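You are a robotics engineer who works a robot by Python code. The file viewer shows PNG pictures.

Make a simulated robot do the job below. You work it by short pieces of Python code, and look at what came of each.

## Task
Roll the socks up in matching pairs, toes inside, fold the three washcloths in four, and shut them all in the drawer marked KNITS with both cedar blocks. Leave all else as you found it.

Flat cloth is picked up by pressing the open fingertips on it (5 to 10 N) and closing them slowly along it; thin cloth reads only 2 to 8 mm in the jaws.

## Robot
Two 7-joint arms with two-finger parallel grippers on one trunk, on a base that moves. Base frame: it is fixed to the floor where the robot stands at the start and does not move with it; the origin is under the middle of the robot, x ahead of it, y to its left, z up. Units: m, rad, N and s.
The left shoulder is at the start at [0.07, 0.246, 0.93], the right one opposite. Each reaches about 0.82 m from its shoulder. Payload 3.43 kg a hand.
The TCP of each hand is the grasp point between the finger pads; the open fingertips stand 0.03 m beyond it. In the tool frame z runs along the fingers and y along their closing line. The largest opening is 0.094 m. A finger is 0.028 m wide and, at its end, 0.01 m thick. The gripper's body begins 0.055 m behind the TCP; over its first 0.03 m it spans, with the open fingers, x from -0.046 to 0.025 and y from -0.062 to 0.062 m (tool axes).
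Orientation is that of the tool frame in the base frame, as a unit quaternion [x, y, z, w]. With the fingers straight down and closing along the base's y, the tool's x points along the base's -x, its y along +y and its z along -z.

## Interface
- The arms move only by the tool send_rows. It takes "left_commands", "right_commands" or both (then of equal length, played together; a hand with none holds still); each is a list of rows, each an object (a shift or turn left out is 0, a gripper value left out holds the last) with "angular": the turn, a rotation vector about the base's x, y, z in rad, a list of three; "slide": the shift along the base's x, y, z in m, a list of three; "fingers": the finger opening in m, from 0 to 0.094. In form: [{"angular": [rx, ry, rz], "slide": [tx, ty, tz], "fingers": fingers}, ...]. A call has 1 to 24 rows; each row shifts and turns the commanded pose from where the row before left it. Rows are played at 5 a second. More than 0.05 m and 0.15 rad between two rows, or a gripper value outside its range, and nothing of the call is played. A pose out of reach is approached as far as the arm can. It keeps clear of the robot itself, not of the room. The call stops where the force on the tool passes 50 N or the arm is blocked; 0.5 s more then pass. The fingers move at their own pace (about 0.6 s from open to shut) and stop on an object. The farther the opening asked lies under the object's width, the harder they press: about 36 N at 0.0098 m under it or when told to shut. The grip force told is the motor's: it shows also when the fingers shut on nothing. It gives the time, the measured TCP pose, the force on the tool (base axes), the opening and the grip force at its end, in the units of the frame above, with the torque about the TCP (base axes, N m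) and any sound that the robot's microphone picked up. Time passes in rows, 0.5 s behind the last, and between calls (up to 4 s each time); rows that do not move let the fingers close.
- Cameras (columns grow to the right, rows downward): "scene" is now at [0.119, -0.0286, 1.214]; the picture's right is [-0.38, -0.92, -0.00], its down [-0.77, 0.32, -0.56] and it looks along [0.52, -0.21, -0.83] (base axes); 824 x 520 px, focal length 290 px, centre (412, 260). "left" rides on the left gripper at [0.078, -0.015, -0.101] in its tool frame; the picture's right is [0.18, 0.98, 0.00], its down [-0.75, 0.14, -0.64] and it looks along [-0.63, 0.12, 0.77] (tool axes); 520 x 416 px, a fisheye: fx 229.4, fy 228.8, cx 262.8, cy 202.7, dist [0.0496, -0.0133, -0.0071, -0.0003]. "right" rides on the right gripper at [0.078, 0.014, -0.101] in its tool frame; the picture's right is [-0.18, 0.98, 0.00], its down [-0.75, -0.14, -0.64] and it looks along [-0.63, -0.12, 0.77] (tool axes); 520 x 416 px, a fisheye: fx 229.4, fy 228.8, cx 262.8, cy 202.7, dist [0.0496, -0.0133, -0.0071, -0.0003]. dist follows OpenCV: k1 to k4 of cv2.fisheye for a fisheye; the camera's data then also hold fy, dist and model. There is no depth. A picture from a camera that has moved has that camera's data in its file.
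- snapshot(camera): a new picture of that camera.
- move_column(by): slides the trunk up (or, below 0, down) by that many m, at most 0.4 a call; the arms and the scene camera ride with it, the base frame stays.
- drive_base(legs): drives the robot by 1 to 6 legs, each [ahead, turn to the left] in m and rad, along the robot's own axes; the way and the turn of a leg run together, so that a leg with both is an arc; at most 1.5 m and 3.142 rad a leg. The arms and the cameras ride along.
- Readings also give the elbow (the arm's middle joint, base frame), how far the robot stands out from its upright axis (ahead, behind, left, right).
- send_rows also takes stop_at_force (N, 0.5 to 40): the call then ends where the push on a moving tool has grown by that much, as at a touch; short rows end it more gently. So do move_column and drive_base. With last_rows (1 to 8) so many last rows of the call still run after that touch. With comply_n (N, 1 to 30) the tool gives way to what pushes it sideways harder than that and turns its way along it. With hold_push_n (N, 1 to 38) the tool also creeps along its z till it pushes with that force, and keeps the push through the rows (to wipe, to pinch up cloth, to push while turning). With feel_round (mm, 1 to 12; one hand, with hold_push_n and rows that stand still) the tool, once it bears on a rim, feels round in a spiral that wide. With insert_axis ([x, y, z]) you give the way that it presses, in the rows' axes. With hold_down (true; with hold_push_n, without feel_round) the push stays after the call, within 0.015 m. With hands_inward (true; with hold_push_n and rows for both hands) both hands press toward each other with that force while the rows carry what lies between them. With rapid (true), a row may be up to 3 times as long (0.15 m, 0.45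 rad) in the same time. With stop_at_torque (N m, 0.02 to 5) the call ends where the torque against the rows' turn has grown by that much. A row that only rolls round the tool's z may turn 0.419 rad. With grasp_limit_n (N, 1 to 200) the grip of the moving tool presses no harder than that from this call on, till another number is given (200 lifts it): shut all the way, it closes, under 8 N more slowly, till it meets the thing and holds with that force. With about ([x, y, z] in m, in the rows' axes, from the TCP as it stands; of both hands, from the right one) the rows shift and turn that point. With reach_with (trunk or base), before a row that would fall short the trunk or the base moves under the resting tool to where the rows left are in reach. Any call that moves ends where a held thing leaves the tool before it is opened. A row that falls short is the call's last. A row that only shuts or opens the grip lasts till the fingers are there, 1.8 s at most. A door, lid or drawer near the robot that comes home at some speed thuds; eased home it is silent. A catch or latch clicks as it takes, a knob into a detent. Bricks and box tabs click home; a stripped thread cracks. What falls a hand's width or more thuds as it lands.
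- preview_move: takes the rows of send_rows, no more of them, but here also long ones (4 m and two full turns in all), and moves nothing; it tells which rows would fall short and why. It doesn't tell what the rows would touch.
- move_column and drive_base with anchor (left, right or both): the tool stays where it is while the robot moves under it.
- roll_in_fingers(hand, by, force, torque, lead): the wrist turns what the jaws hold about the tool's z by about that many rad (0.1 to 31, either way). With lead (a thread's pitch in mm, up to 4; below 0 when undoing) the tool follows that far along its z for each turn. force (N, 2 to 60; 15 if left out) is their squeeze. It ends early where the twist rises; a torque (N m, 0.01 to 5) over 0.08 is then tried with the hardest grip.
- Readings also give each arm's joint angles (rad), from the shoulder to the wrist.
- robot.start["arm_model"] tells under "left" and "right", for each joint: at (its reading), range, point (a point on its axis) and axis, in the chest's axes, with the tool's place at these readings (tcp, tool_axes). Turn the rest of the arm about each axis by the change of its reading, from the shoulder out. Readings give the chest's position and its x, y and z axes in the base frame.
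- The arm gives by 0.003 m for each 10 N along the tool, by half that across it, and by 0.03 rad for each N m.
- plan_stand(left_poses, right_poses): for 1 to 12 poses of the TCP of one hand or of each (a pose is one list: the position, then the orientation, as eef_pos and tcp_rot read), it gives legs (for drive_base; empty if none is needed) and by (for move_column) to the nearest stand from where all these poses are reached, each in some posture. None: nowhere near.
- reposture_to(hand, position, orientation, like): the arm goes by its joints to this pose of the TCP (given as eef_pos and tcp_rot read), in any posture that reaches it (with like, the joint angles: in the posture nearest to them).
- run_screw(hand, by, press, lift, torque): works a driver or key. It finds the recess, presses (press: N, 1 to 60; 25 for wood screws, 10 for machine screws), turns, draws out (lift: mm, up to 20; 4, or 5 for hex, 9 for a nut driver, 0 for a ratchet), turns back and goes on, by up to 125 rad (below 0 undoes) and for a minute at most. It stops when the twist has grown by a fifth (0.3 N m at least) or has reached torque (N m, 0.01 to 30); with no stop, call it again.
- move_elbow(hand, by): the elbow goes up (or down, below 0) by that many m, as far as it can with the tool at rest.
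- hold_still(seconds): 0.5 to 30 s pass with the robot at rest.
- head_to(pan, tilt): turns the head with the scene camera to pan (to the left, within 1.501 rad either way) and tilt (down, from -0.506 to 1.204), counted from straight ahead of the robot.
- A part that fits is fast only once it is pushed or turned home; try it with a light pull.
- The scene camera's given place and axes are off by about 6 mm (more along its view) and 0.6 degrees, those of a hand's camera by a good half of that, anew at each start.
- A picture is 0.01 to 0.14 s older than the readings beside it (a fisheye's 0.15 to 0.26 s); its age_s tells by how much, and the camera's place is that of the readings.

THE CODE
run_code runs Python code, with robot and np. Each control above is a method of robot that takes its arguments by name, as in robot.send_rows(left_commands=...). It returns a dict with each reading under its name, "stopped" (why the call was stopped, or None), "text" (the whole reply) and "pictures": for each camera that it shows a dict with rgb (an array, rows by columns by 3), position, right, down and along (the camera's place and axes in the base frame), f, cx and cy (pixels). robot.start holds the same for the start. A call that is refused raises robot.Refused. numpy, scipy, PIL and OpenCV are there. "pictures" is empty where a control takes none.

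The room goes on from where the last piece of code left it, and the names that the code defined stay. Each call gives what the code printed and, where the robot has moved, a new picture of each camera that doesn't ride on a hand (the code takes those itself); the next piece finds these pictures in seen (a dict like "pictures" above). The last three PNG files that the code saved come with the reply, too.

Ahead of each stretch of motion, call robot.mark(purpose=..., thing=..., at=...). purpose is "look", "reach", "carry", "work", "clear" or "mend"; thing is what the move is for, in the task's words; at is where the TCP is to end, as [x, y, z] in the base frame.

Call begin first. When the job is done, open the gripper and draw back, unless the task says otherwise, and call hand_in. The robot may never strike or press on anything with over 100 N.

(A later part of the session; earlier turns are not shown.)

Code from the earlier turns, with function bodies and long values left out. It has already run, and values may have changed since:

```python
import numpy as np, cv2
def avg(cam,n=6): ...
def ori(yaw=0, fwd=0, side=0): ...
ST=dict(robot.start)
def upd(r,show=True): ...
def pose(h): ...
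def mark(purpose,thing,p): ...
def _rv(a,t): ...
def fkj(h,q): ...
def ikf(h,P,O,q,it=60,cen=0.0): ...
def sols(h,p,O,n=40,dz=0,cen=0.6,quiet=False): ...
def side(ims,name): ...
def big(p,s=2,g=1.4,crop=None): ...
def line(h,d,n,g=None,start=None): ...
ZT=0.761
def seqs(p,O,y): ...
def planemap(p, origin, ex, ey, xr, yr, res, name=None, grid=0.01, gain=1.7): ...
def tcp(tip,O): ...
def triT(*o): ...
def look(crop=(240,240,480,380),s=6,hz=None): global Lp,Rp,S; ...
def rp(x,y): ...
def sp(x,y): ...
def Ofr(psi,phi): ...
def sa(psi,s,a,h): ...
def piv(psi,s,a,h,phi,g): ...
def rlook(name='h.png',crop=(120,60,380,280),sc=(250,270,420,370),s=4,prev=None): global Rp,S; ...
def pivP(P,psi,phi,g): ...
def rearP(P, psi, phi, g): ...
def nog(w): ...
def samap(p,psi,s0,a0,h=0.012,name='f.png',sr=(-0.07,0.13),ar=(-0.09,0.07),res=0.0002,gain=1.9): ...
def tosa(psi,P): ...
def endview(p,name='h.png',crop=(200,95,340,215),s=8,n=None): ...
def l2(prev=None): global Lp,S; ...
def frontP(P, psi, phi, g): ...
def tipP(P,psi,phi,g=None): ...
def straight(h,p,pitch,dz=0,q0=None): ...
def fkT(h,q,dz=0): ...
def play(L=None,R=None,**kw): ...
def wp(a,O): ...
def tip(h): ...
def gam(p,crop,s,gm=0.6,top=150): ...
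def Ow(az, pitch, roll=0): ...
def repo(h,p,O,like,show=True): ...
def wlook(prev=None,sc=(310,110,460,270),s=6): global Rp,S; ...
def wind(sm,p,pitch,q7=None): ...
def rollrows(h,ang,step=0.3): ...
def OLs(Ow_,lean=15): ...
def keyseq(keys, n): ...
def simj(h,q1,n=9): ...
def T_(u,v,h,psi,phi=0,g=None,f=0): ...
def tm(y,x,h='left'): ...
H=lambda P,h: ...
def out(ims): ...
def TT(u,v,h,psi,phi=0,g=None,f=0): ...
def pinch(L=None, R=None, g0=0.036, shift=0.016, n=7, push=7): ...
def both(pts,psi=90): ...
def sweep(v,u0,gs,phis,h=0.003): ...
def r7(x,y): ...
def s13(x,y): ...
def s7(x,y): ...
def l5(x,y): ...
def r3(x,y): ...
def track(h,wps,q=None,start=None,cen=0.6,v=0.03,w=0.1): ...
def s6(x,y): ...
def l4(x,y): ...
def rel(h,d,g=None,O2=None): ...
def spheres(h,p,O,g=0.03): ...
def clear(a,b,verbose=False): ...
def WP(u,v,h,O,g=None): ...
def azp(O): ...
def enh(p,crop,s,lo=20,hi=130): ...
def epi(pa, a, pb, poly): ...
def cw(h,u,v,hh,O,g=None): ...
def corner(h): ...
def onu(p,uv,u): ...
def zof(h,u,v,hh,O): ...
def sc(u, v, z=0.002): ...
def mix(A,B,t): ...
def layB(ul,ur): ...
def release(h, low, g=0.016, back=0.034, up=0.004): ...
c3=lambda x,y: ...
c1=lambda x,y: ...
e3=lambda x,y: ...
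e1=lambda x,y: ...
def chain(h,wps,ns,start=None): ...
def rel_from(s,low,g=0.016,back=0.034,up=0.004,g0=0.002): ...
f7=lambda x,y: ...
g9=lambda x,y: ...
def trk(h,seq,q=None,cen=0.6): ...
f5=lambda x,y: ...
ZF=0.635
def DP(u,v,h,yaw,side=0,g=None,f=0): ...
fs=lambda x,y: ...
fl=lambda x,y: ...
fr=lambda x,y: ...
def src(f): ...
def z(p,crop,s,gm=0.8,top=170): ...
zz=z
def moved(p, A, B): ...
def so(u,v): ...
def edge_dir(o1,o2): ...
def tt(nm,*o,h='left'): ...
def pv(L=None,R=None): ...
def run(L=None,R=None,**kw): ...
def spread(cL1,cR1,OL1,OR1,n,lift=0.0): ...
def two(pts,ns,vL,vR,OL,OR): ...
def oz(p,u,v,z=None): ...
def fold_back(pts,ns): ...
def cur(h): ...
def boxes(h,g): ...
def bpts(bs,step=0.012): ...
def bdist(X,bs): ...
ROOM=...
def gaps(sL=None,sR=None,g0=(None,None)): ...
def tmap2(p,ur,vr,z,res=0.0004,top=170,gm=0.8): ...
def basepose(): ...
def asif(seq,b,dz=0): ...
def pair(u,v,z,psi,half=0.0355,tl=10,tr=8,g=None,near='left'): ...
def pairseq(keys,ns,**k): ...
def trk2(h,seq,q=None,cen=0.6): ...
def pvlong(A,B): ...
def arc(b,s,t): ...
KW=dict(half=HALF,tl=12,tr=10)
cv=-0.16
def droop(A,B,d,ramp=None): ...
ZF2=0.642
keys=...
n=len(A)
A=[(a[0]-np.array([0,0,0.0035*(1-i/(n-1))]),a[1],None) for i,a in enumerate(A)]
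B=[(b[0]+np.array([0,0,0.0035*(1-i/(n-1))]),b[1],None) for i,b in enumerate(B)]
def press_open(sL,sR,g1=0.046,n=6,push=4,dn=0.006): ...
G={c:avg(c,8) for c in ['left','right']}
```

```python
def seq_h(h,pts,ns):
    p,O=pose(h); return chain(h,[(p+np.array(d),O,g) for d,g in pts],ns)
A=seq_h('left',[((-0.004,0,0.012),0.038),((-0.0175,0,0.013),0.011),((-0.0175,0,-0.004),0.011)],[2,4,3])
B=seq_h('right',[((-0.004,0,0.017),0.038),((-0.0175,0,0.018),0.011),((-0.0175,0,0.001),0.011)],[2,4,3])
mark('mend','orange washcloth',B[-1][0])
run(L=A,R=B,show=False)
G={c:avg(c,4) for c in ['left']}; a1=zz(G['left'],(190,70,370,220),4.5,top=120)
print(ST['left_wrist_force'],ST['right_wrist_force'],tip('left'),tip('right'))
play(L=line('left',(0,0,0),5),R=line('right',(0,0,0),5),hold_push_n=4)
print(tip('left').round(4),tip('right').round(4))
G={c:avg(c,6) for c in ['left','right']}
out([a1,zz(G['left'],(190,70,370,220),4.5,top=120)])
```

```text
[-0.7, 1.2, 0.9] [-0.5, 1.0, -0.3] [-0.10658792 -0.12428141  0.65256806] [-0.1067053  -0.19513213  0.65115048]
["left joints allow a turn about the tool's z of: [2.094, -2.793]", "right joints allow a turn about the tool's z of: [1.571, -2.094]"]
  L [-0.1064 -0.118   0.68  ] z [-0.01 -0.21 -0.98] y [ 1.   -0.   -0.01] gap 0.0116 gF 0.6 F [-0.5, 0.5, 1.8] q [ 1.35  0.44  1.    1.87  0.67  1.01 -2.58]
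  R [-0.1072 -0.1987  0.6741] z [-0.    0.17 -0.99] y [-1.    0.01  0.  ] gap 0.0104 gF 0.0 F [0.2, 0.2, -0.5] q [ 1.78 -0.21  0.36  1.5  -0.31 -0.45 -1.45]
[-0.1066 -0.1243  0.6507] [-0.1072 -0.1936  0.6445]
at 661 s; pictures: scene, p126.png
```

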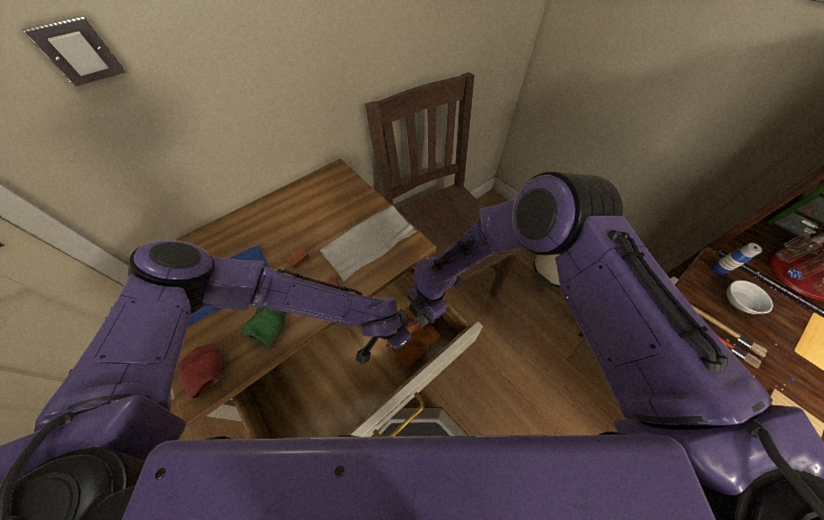

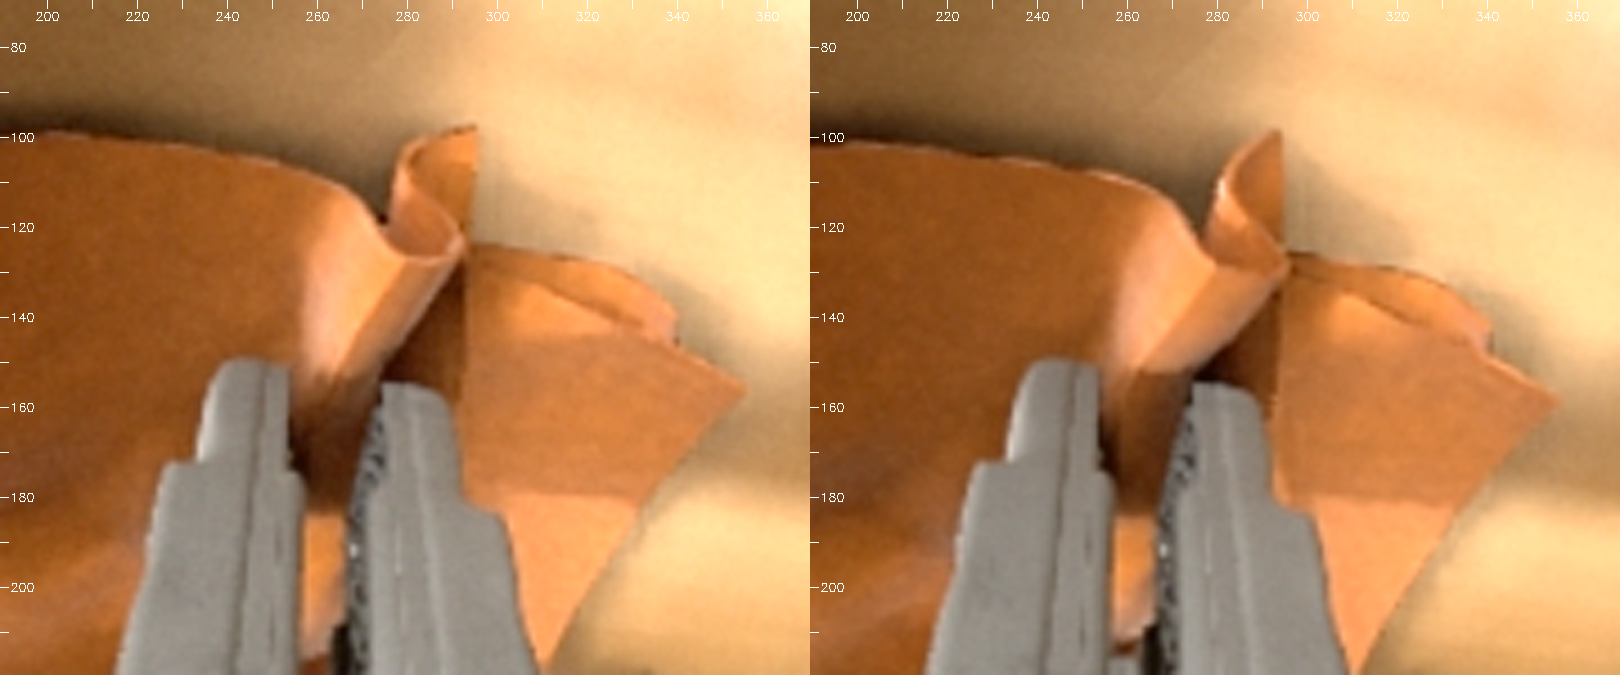

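```python
A=line('left',(0,0,-0.005),2); B=line('right',(0,0,-0.001),2)
play(L=A+[A[-1]]*4,R=B+[B[-1]]*4,hold_push_n=6)
print(tip('left').round(4),tip('right').round(4))
G={c:avg(c,6) for c in ['left','right']}
out([zz(G['left'],(190,70,370,220),4.5,top=120),zz(G['right'],(170,130,350,280),4.5,top=120)])
```

```text
["left joints allow a turn about the tool's z of: [2.094, -2.618]", "right joints allow a turn about the tool's z of: [1.571, -2.094]"]
  L [-0.1066 -0.1179  0.6739] z [-0.01 -0.21 -0.98] y [ 1.   -0.   -0.01] gap 0.0116 gF 0.2 F [0.2, 0.6, 2.0] q [ 1.33  0.44  0.99  1.85  0.67  1.   -2.57]
  R [-0.1068 -0.199   0.6694] z [ 0.    0.17 -0.99] y [-1.    0.01 -0.  ] gap 0.0104 gF 0.3 F [-0.5, -0.6, 5.5] q [ 1.76 -0.21  0.36  1.48 -0.32 -0.44 -1.45]
[-0.1067 -0.1242  0.6446] [-0.1068 -0.194   0.6398]
at 663 s; pictures: scene, p127.png
```

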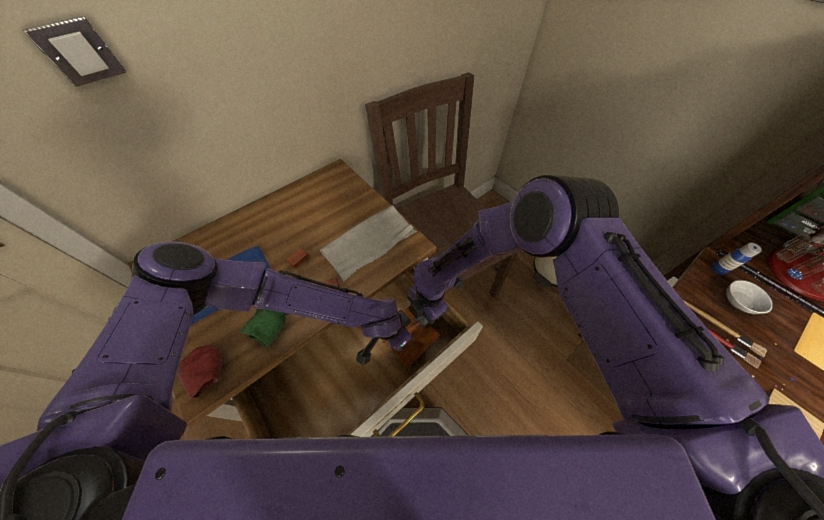

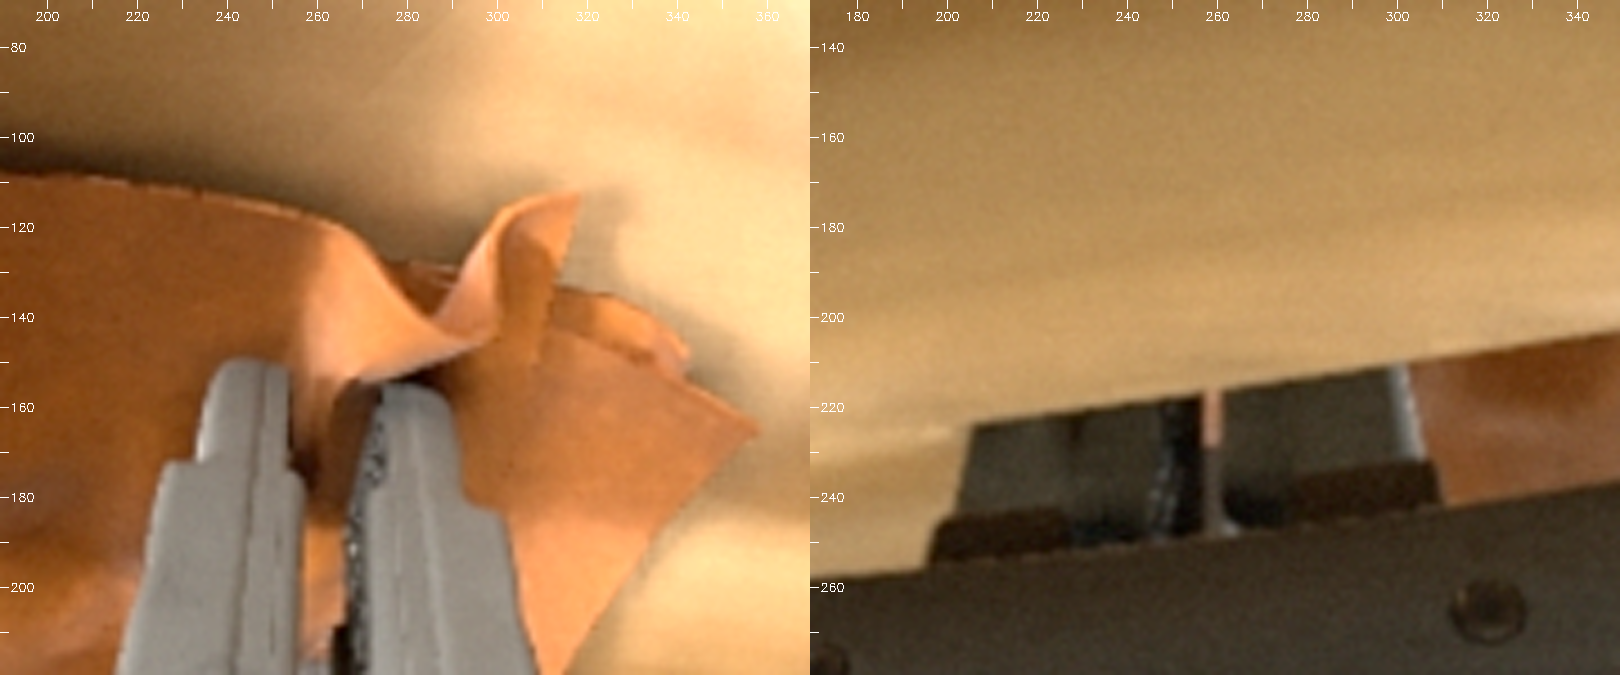

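```python
play(L=line('left',(0,0,-0.0042),2),show=False)
print(ST['left_wrist_force'],tip('left'))
S=[]
for h,sg in (('left',1),('right',-1)):
    p,O=pose(h); g0=ST[h+'_finger_gap']; S.append([(p+O[:,1]*sg*(g-g0)/2,O,g) for g in np.linspace(g0,0.046,8)[1:]])
play(L=S[0],R=S[1])
G={c:avg(c,6) for c in ['left','right']}
out([zz(G['left'],(130,70,370,230),4,top=120),zz(G['right'],(150,130,390,290),4,top=120)])
```

```text
[-0.8, 0.6, 6.6] [-0.10660448 -0.12462128  0.64207748]
["left joints allow a turn about the tool's z of: [2.443, -6.283]", "right joints allow a turn about the tool's z of: [1.396, -2.094]"]
  L [-0.0899 -0.1181  0.6712] z [-0.01 -0.21 -0.98] y [ 1.   -0.   -0.01] gap 0.0461 gF 0.0 F [-0.6, -1.1, 4.6] q [ 1.34  0.46  0.99  1.82  0.7   0.96 -2.61]
  R [-0.0902 -0.1984  0.6694] z [ 0.01  0.17 -0.98] y [-1.    0.01 -0.  ] gap 0.0455 gF 0.0 F [-2.1, 1.2, 4.9] q [ 1.73 -0.21  0.38  1.4  -0.3  -0.5  -1.45]
at 666 s; pictures: scene, p128.png
```

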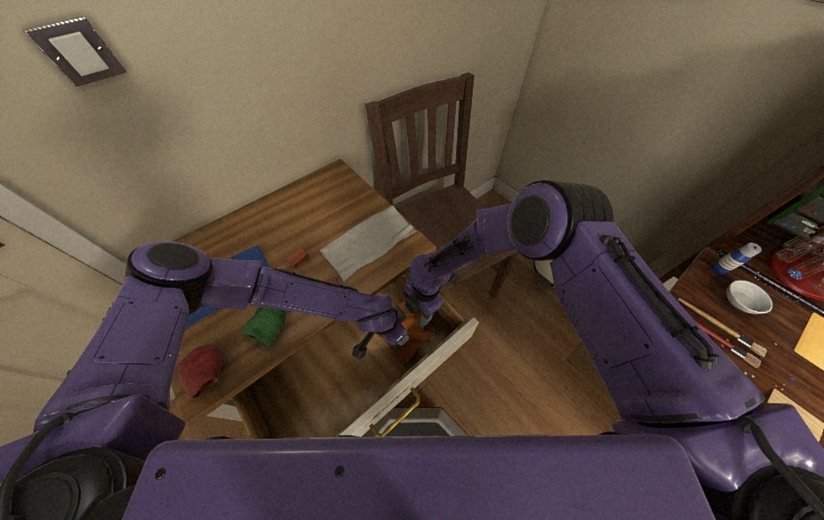

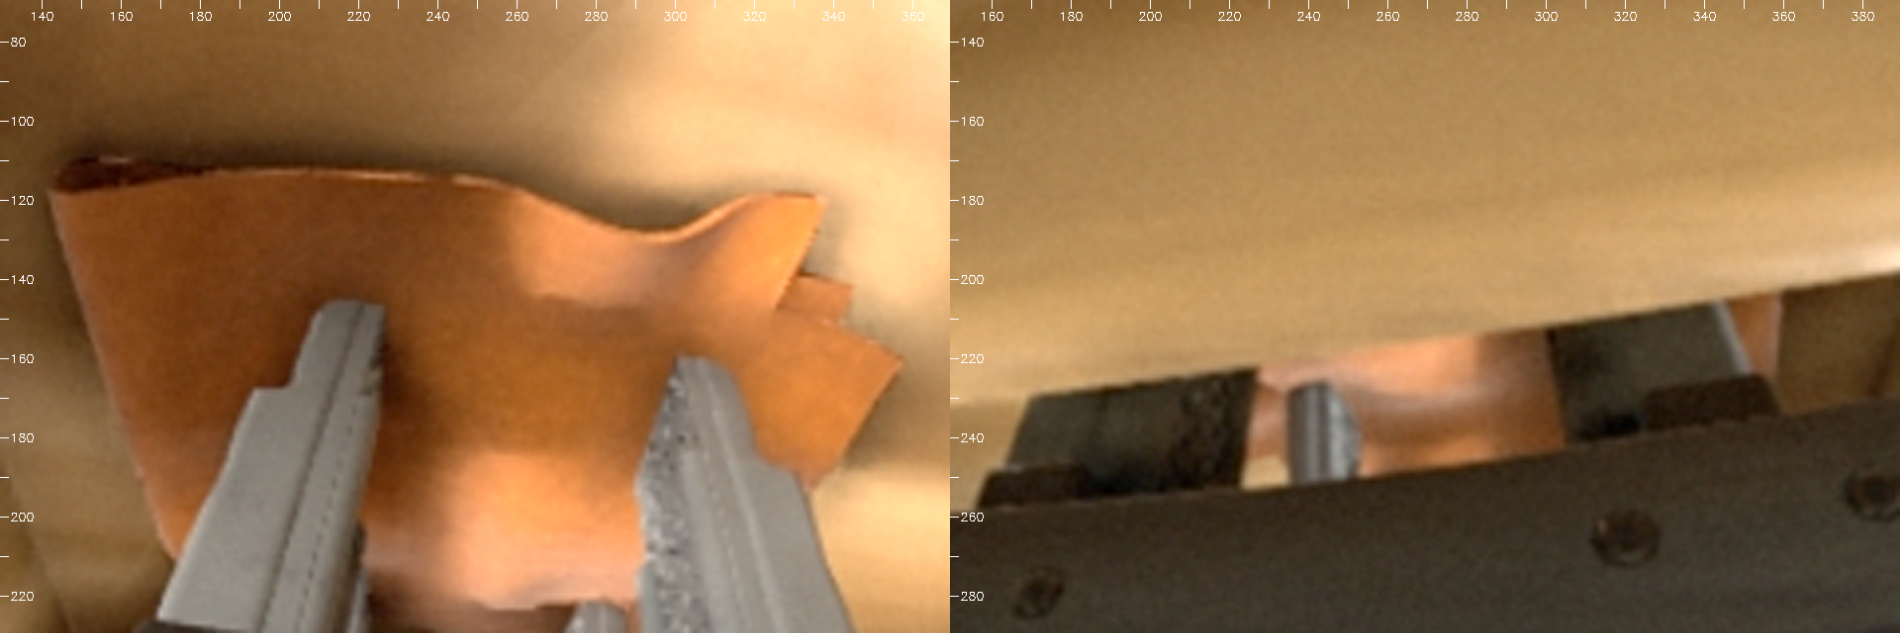

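```python
G={c:avg(c,8) for c in ['scene','left']}
out([tmap2(G['scene'],(-0.30,0.02),(-0.36,0.1),0.735,res=0.0006,top=130),tmap2(G['left'],(-0.23,0.02),(-0.27,-0.03),0.640,res=0.0005,top=120)])
print(ST['text'])
```

```text
clock: 665.5
left_eef_pos: [0.3996, -0.3985, 0.6712]
left_tcp_rot: [0.637, 0.763, -0.071, 0.081]
left_wrist_force: [-0.6, -1.1, 4.6]
left_ft_torque: [0.03, -0.05, 0.02]
left_finger_gap: 0.0461
left_gripper_force: 0.0
left_joint angles: [1.344, 0.457, 0.986, 1.824, 0.705, 0.962, -2.611]
left_elbow: [0.5, -0.107, 1.051]
right_eef_pos: [0.414, -0.4775, 0.6694]
right_tcp_rot: [0.764, -0.64, -0.066, -0.058]
right_wrist_force: [-2.1, 1.2, 4.9]
right_ft_torque: [-0.14, -0.12, 0.0]
right_finger_gap: 0.0455
right_gripper_force: 0.0
right_joint angles: [1.73, -0.211, 0.377, 1.405, -0.3, -0.503, -1.447]
right_elbow: [0.263, -0.577, 1.146]
left joints allow a turn about the tool's z of: [2.443, -6.283]
right joints allow a turn about the tool's z of: [1.396, -2.094]
trunk travel left (down, up): [-0.708, 0.132]
robot x, y, heading: [0.0377, -0.2524, -0.509]
stands out: [0.52, 0.27, 0.42, 0.31]
chest position: [0.04, -0.2538, 1.1282]
chest axes: [[0.8743, -0.4854, 0.0008], [0.4854, 0.8743, 0.0001], [-0.0008, 0.0003, 1.0]]
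head pan, tilt: [0.0, 1.002]
at 666 s; pictures: p129.png
```

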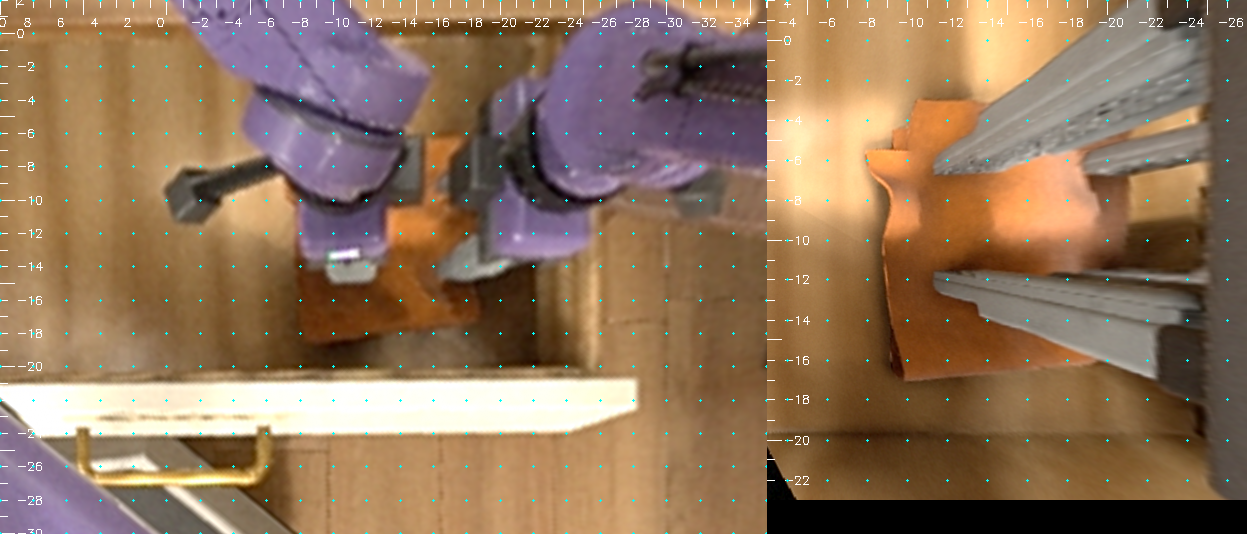

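```python
A=line('left',(-0.032,0,0),6);B=line('right',(-0.032,0,0),6)
mark('work','drawer marked KNITS',B[-1][0])
r=play(L=A,R=B)
G={c:avg(c,6) for c in ['left']}
a1=tmap2(G['left'],(-0.26,0.0),(-0.27,-0.03),0.640,res=0.0005,top=120)
out([a1])
```

```text
["left joints allow a turn about the tool's z of: [1.92, -6.283]", "right joints allow a turn about the tool's z of: [1.571, -2.094]"]
  L [-0.1196 -0.1184  0.6712] z [-0.   -0.21 -0.98] y [ 1. -0. -0.] gap 0.0461 gF 0.0 F [0.9, 0.6, 3.7] q [ 1.33  0.4   0.98  1.86  0.64  1.01 -2.52]
  R [-0.1198 -0.1986  0.6693] z [ 0.01  0.17 -0.98] y [-1.    0.01 -0.01] gap 0.0458 gF 0.1 F [0.2, 2.2, 5.1] q [ 1.78 -0.19  0.35  1.54 -0.34 -0.39 -1.46]
at 667 s; pictures: scene, p130.png
```

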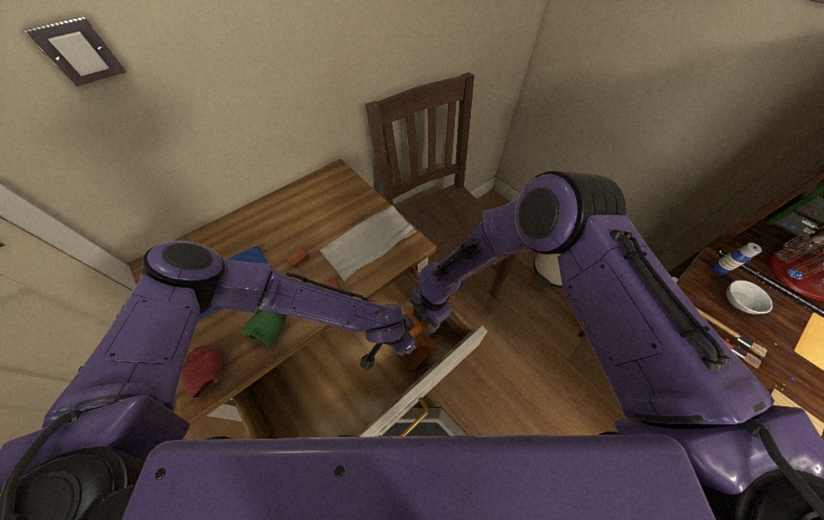

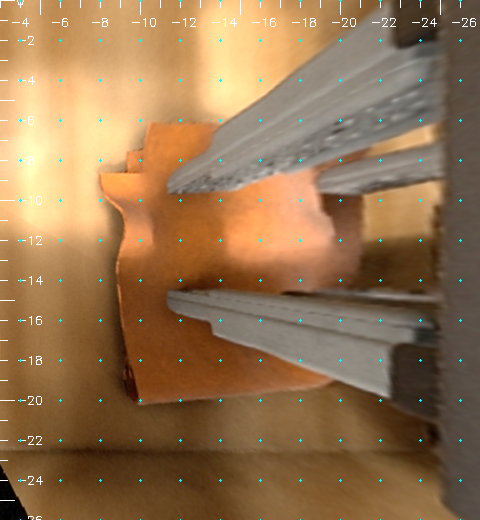

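```python
ROOM['front']=((-0.253,-0.225),(-0.28,0.27),(0.60,0.736)); ROOM['edge']=((-0.006,0.03),(-0.34,0.333),(0.725,0.7605))
G={c:avg(c,8) for c in ['scene']}
out([tmap2(G['scene'],(0.02,0.25),(-0.36,0.02),ZT+0.004,res=0.0004,top=140)])
def TP(u,v,z,O,g=None): return (tcp([u,v,z],O),O,g)
tl0,tr0=tip('left'),tip('right')
A=chain('left',[TP(tl0[0],tl0[1],0.68,ori(-90,12)),TP(-0.11,-0.085,0.79,ori(-55,10)),TP(-0.02,0.02,0.86,ori(20,4)),TP(0.10,0.03,0.865,ori(100,4)),TP(0.175,-0.04,0.845,ori(158,8)),TP(0.188,-0.115,0.825,ori(180,9),0.045)],[3,5,9,10,7,4])
B=chain('right',[TP(tr0[0],tr0[1],0.68,ori(90,10)),TP(-0.115,-0.205,0.79,ori(85,10)),TP(-0.06,-0.22,0.84,ori(55,10)),TP(0.02,-0.20,0.845,ori(22,10)),TP(0.07,-0.155,0.835,ori(4,10)),TP(0.082,-0.135,0.825,ori(0,10),0.045)],[3,5,9,10,7,4])
print(gaps(A,B),pv(A,B)); _=clear(A,B)
k=[(0.137,-0.13,ZT+0.004,0),(0.137,-0.15,0.92,0),(0.125,-0.12,1.02,12)]
A2,B2=pairseq([k[0]]+k,[1,2,2],half=0.045,tl=8,tr=8,near='right')
print(pvlong(A[2::3]+A2,B[2::3]+B2))
```

```text
{'hands': (0.011, 2), 'Lfront': (0.043, 0), 'Rfront': (0.043, 0), 'Rrwall': (0.024, 0), 'Ledge': (0.049, 0), 'Redge': (0.05, 0)} every row is in reach
min gap 0.015  ik err 0.0000  low L -0.035 R -0.036  umax 0.323 [1.65 0.57 1.15 1.12 1.49 1.58 0.69] [ 1.45 -0.14  1.45  1.05 -1.27 -1.51  0.97]
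every row is in reach
at 667 s; pictures: scene, p131.png
```

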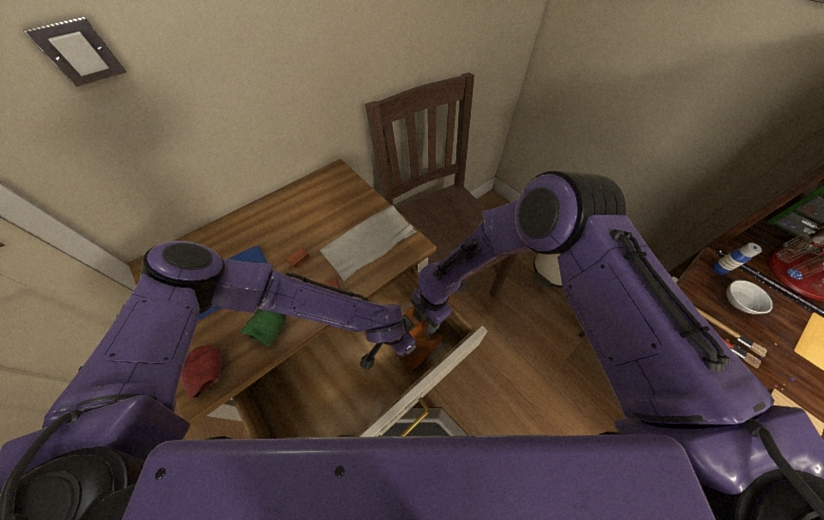

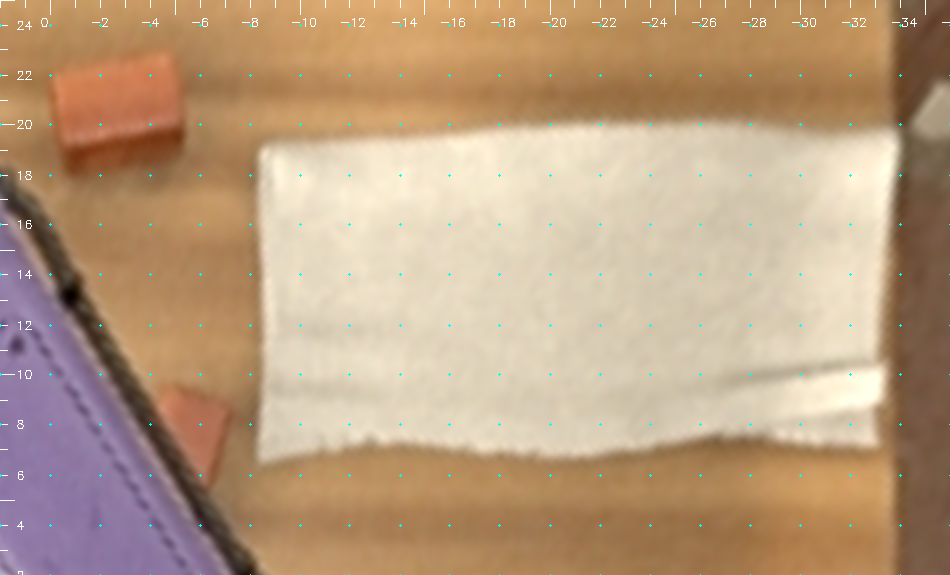

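```python
mark('clear','orange washcloth',B[7][0])
run(L=A[:8],R=B[:8],show=False)
Gl=avg('left',4)
mark('reach','white washcloth',B[-1][0])
run(L=A[8:],R=B[8:])
G={c:avg(c,8) for c in ['scene','left','right']}
out([tmap2(Gl,(-0.24,0.0),(-0.27,-0.03),0.642,res=0.0005,top=120),tmap2(G['scene'],(-0.24,0.0),(-0.27,-0.03),0.642,res=0.0005,top=110)])
out([tmap2(G[c],(0.03,0.23),(-0.24,-0.02),ZT+0.004,res=0.0003,top=200) for c in ['left','right']])
```

```text
["left joints allow a turn about the tool's z of: [3.665, -2.793]", "right joints allow a turn about the tool's z of: [2.094, -4.014]"]
  L [ 0.1917 -0.1149  0.8542] z [-0.16 -0.   -0.99] y [ 0. -1.  0.] gap 0.0464 gF 0.0 F [-0.7, 0.0, 1.1] q [1.38 0.62 1.64 1.14 1.01 1.84 0.62]
  R [ 0.0778 -0.1356  0.8548] z [ 0.17  0.   -0.99] y [0. 1. 0.] gap 0.0461 gF 0.0 F [-0.2, 0.3, -0.1] q [ 1.73 -0.23  1.04  1.04 -0.88 -1.21  0.83]
at 678 s; pictures: scene, p132.png, p133.png
```

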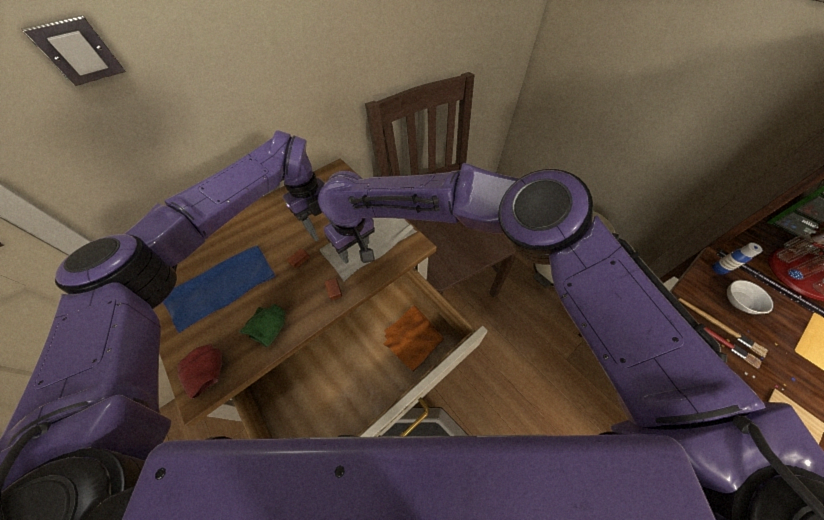

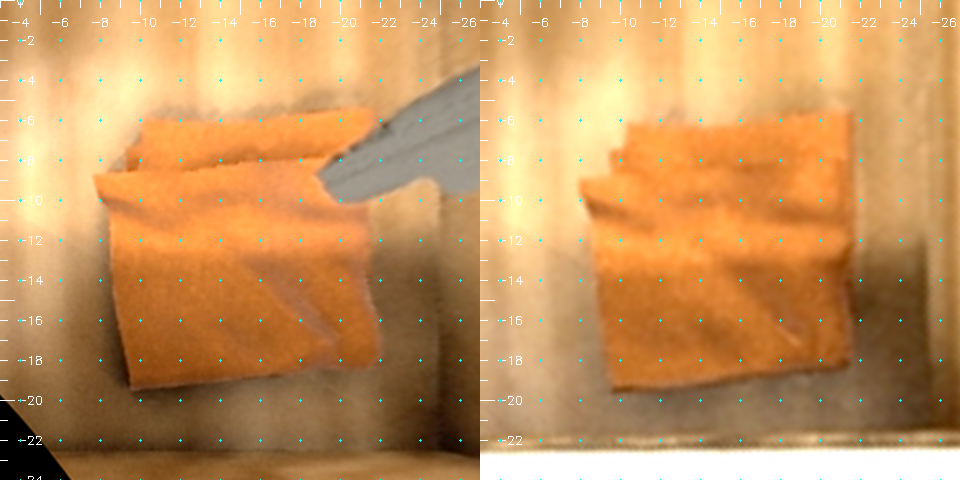

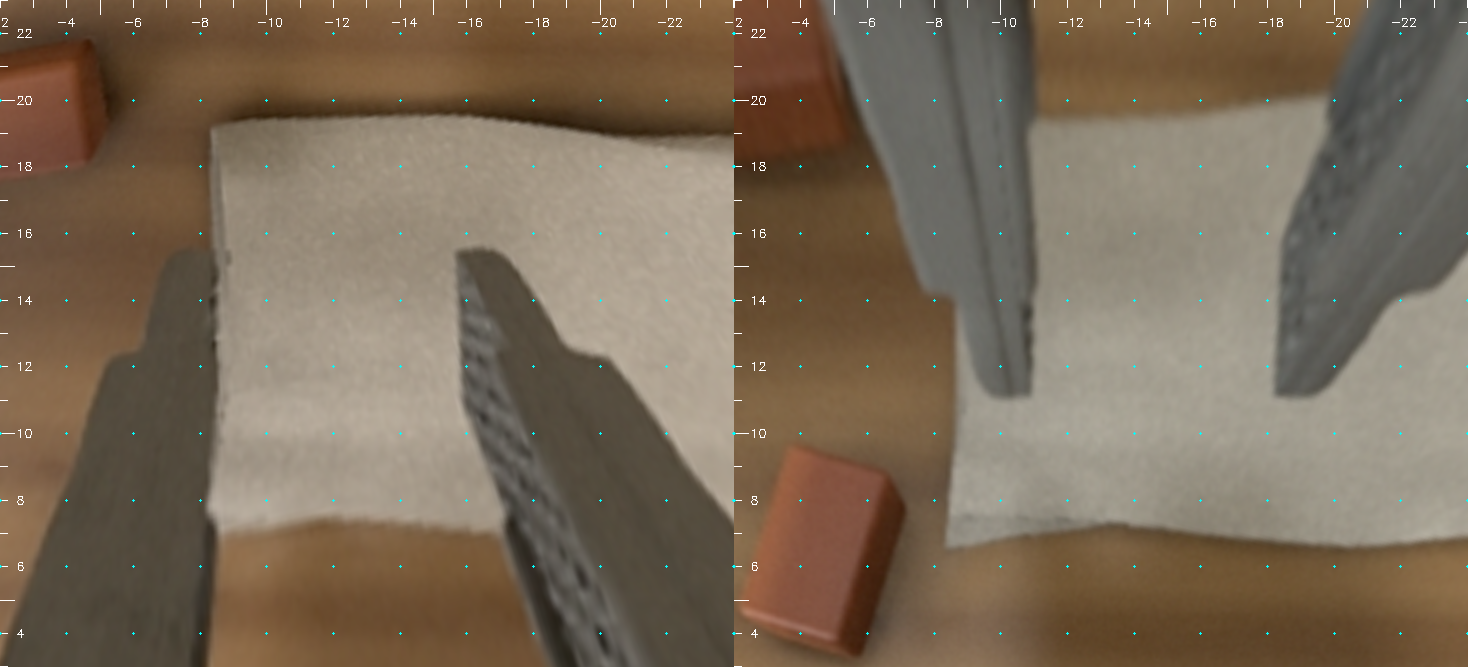

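```python
def qpinch(push=7,n=8,g0=0.045):
    for k in range(3):
        play(L=line('left',(0,0,0),3),R=line('right',(0,0,0),3),hold_push_n=push,show=False)
        fl,fr_=ST['left_wrist_force'][2],ST['right_wrist_force'][2]
        print('press',fl,fr_,(tip('left')[2]-ZT).round(4),(tip('right')[2]-ZT).round(4))
        if min(fl,fr_)>3.5: break
    else: raise RuntimeError('no touch')
    gs=list(np.linspace(g0,0.0085,n)[1:])+[0.0,0.0]
    S=[[(pose(h)[0],pose(h)[1],g) for g in gs] for h in ('left','right')]
    return play(L=S[0],R=S[1],hold_push_n=push)
A=chain('left',[WP(0.179,-0.1225,0.03,ori(180,8),0.045),WP(0.177,-0.1225,0.007,ori(180,8),0.045)],[3,3])
B=chain('right',[WP(0.091,-0.1225,0.03,ori(0,8),0.045),WP(0.093,-0.1225,0.007,ori(0,8),0.045)],[3,3])
print(gaps(A,B))
mark('reach','white washcloth',B[-1][0])
run(L=A,R=B,show=False)
mark('work','white washcloth',B[-1][0])
qpinch()
G={c:avg(c,6) for c in ['left','right']}
out([zz(G[c],(170,80,370,230),4.5,top=200) for c in ['left','right']])
```

```text
{'hands': (0.017, 5), 'Redge': (0.049, 5)}
press 7.2 7.8 0.0029 0.0031
["left joints allow a turn about the tool's z of: [3.665, -2.443]", "right joints allow a turn about the tool's z of: [2.269, -3.84]"]
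  L [ 0.1797 -0.1221  0.7936] z [-0.13  0.   -0.99] y [-0. -1. -0.] gap 0.0038 gF 12.6 F [-1.2, -0.3, 7.3] q [1.27 0.56 1.64 1.09 1.   1.7  0.69]
  R [ 0.0897 -0.1227  0.794 ] z [ 0.15  0.   -0.99] y [-0.  1.  0.] gap 0.0035 gF 36.1 F [0.3, 0.6, 6.8] q [ 1.55 -0.38  0.97  0.77 -0.86 -1.2   0.72]
at 695 s; pictures: scene, p134.png
```

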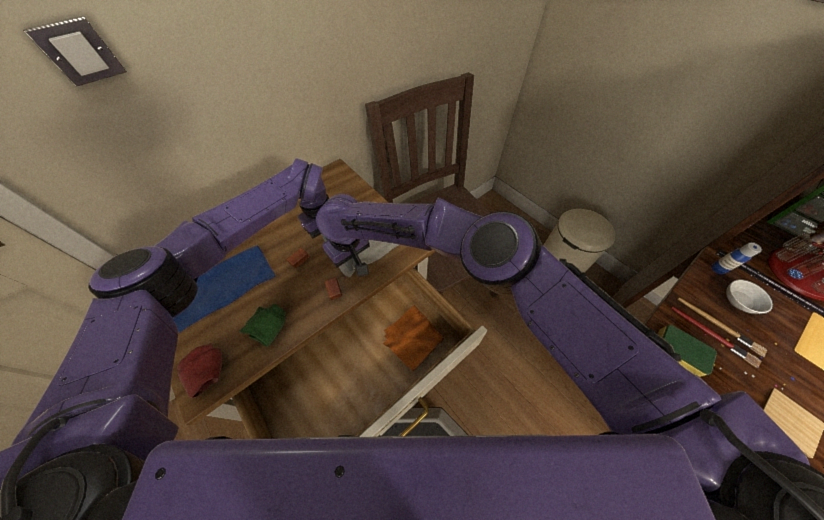

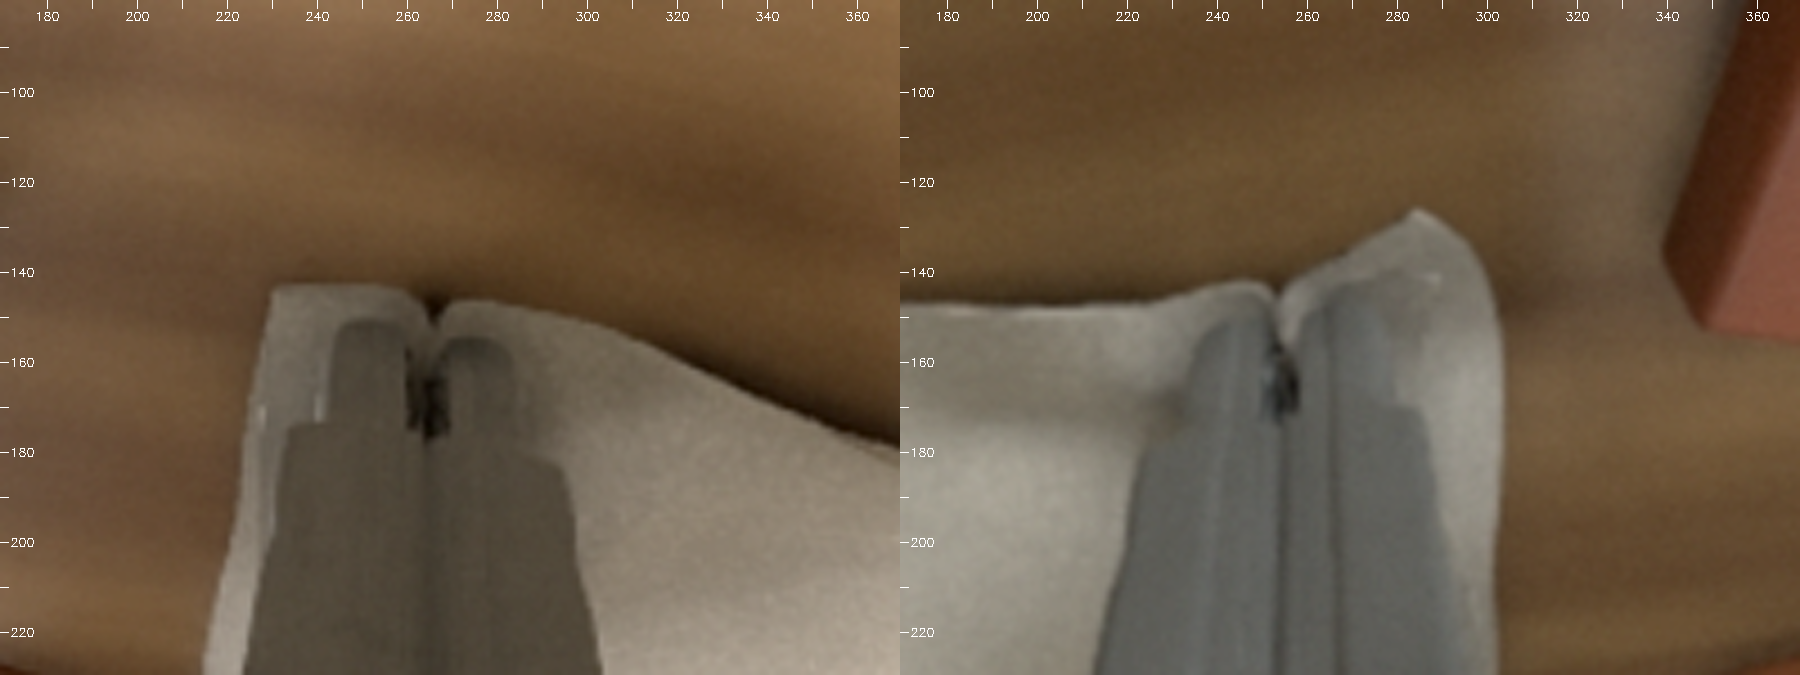

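```python
c0=(tip('left')+tip('right'))/2; HALF=np.linalg.norm(tip('left')-tip('right'))/2; print(c0,HALF)
KW=dict(half=HALF,tl=9,tr=9,near='right')
cv=0.0
A0,B0=pairseq([(*c0,0),(0.135,-0.129,ZT+0.055,0),(0.13,-0.145,0.90,0),(0.115,-0.15,0.975,4),(0.06,-0.17,1.02,20)],[5,5,5,6],**KW)
print(gaps(A0,B0),pv(A0,B0))
for s_,t_ in [(-0.095,30),(-0.10,38),(-0.12,30)]:
    b=arc(basepose(),s_,t_)
    keys=[(-0.10,0.07,1.0,20+t_+15),(-0.19,cv,0.93,88),(-0.205,cv,ZF+0.2,90),(-0.145,cv,ZF+0.17,90),(-0.05,cv,ZF+0.078,90),(-0.13,cv,ZF+0.006,90)]
    A,B=pairseq([keys[0]]+keys,[1,3,2,2,3,3],**KW)
    e,Q,_=trk2('left',A0+asif(A,b),cen=0.2)
    print(np.round(b,3),pvlong(A0[4::4]+asif(A,b),B0[4::4]+asif(B,b))[:200],gaps(A,B),Q[-14:,6].round(1))
mark('carry','white washcloth',B0[-1][0])
run(L=A0[:5],R=B0[:5])
G={c:avg(c,6) for c in ['left','right']}
out([zz(G[c],(150,60,390,230),3.8,top=200) for c in ['left','right']])
```

```text
[ 0.13491142 -0.12238178  0.7641014 ] 0.04072506509672905
{'hands': (0.017, 0), 'Redge': (0.052, 0)} every row is in reach
[-0.504  0.131 -9.664] every row is in reach {'hands': (0.017, 0), 'Lfront': (0.033, 13), 'Rfront': (0.033, 13), 'Ledge': (0.012, 11), 'Redge': (0.012, 11)} [2.1 2.4 2.7 2.9 3.  2.9 2.8 2.6 2.5 2.5 2.4 2.4 2.5 2.5]
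[-0.511  0.126 -1.664] every row is in reach {'hands': (0.017, 0), 'Lfront': (0.033, 13), 'Rfront': (0.033, 13), 'Ledge': (0.012, 11), 'Redge': (0.012, 11)} [2.1 2.4 2.6 2.8 2.9 2.9 2.7 2.6 2.5 2.4 2.3 2.4 2.4 2.5]
[-0.527  0.141 -9.664] every row is in reach {'hands': (0.017, 0), 'Lfront': (0.033, 13), 'Rfront': (0.033, 13), 'Ledge': (0.012, 11), 'Redge': (0.012, 11)} [2.  2.3 2.6 2.9 2.9 2.9 2.8 2.6 2.5 2.5 2.4 2.4 2.5 2.5]
["left joints allow a turn about the tool's z of: [3.665, -2.443]", "right joints allow a turn about the tool's z of: [1.396, -3.84]"]
  L [ 0.1817 -0.1287  0.8413] z [-0.16 -0.   -0.99] y [-0. -1.  0.] gap 0.0038 gF 12.1 F [-1.0, -0.1, -0.8] q [1.36 0.57 1.63 1.11 1.03 1.8  0.65]
  R [ 0.0902 -0.1291  0.8412] z [ 0.15  0.   -0.99] y [-0.  1.  0.] gap 0.0035 gF 35.7 F [0.5, 0.1, -1.0] q [ 1.68 -0.32  1.    0.89 -0.8  -1.24  0.76]
at 696 s; pictures: scene, p135.png
```

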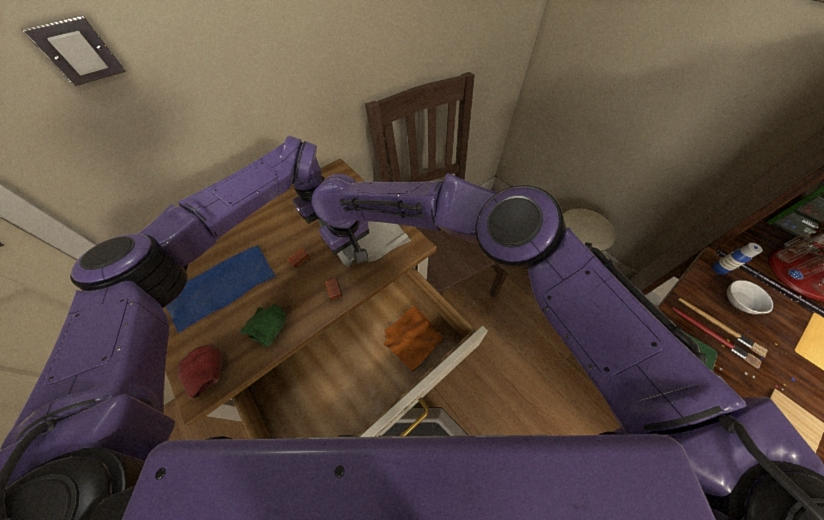

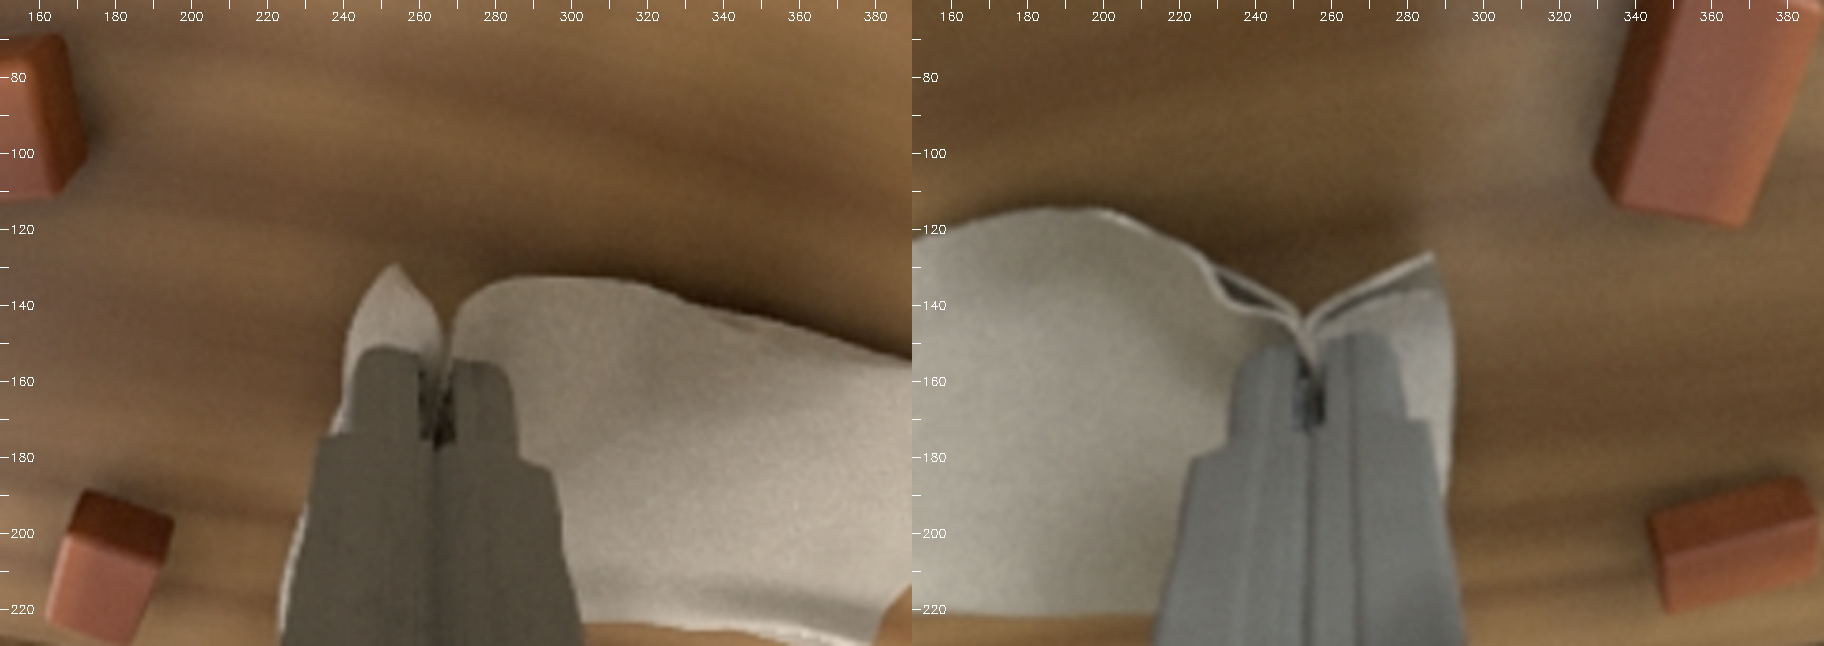

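```python
run(L=A0[5:],R=B0[5:],show=False)
mark('carry','white washcloth',np.array([-0.0,0.16,1.05]))
r=robot.drive_base(legs=[[-0.10,float(np.radians(33))]])
upd(r); print(r['stopped'],basepose())
c1_=(tip('left')+tip('right'))/2; d=tip('left')-tip('right'); psi1=np.degrees(np.arctan2(d[1],d[0])); print(c1_,psi1)
```

```text
L [0.0604 0.2104 1.0501] z [-0.09 -0.12 -0.99] y [ 0.81 -0.59 -0.  ] gap 0.0038 gF 11.9 F [-0.6, -0.9, 0.3] q [1.7  0.6  1.7  1.4  1.03 2.17 1.13]
  R [0.0062 0.1376 1.0494] z [ 0.1   0.13 -0.99] y [-0.8  0.6 -0. ] gap 0.0032 gF 36.0 F [0.1, 1.1, -1.2] q [ 2.06  0.13  1.27  1.37 -0.61 -1.55  0.56]
None (np.float64(-0.508192097209609), np.float64(0.1279532427635164), np.float64(-6.0882249774926605))
[0.0333603  0.17402534 1.02012421] 53.4253876226619
at 703 s; pictures: scene
```

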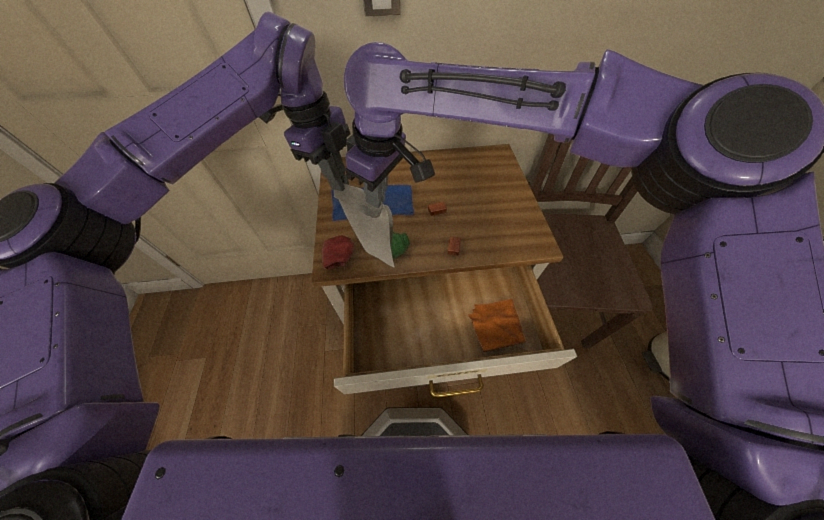

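```python
G={c:avg(c,8) for c in ['scene','left','right']}
out([zz(G['scene'],(330,180,460,320),6,top=170),zz(G['left'],(200,20,330,180),5,top=190),zz(G['right'],(200,20,330,180),5,top=190)])
```

```text
at 705 s; pictures: p136.png
```

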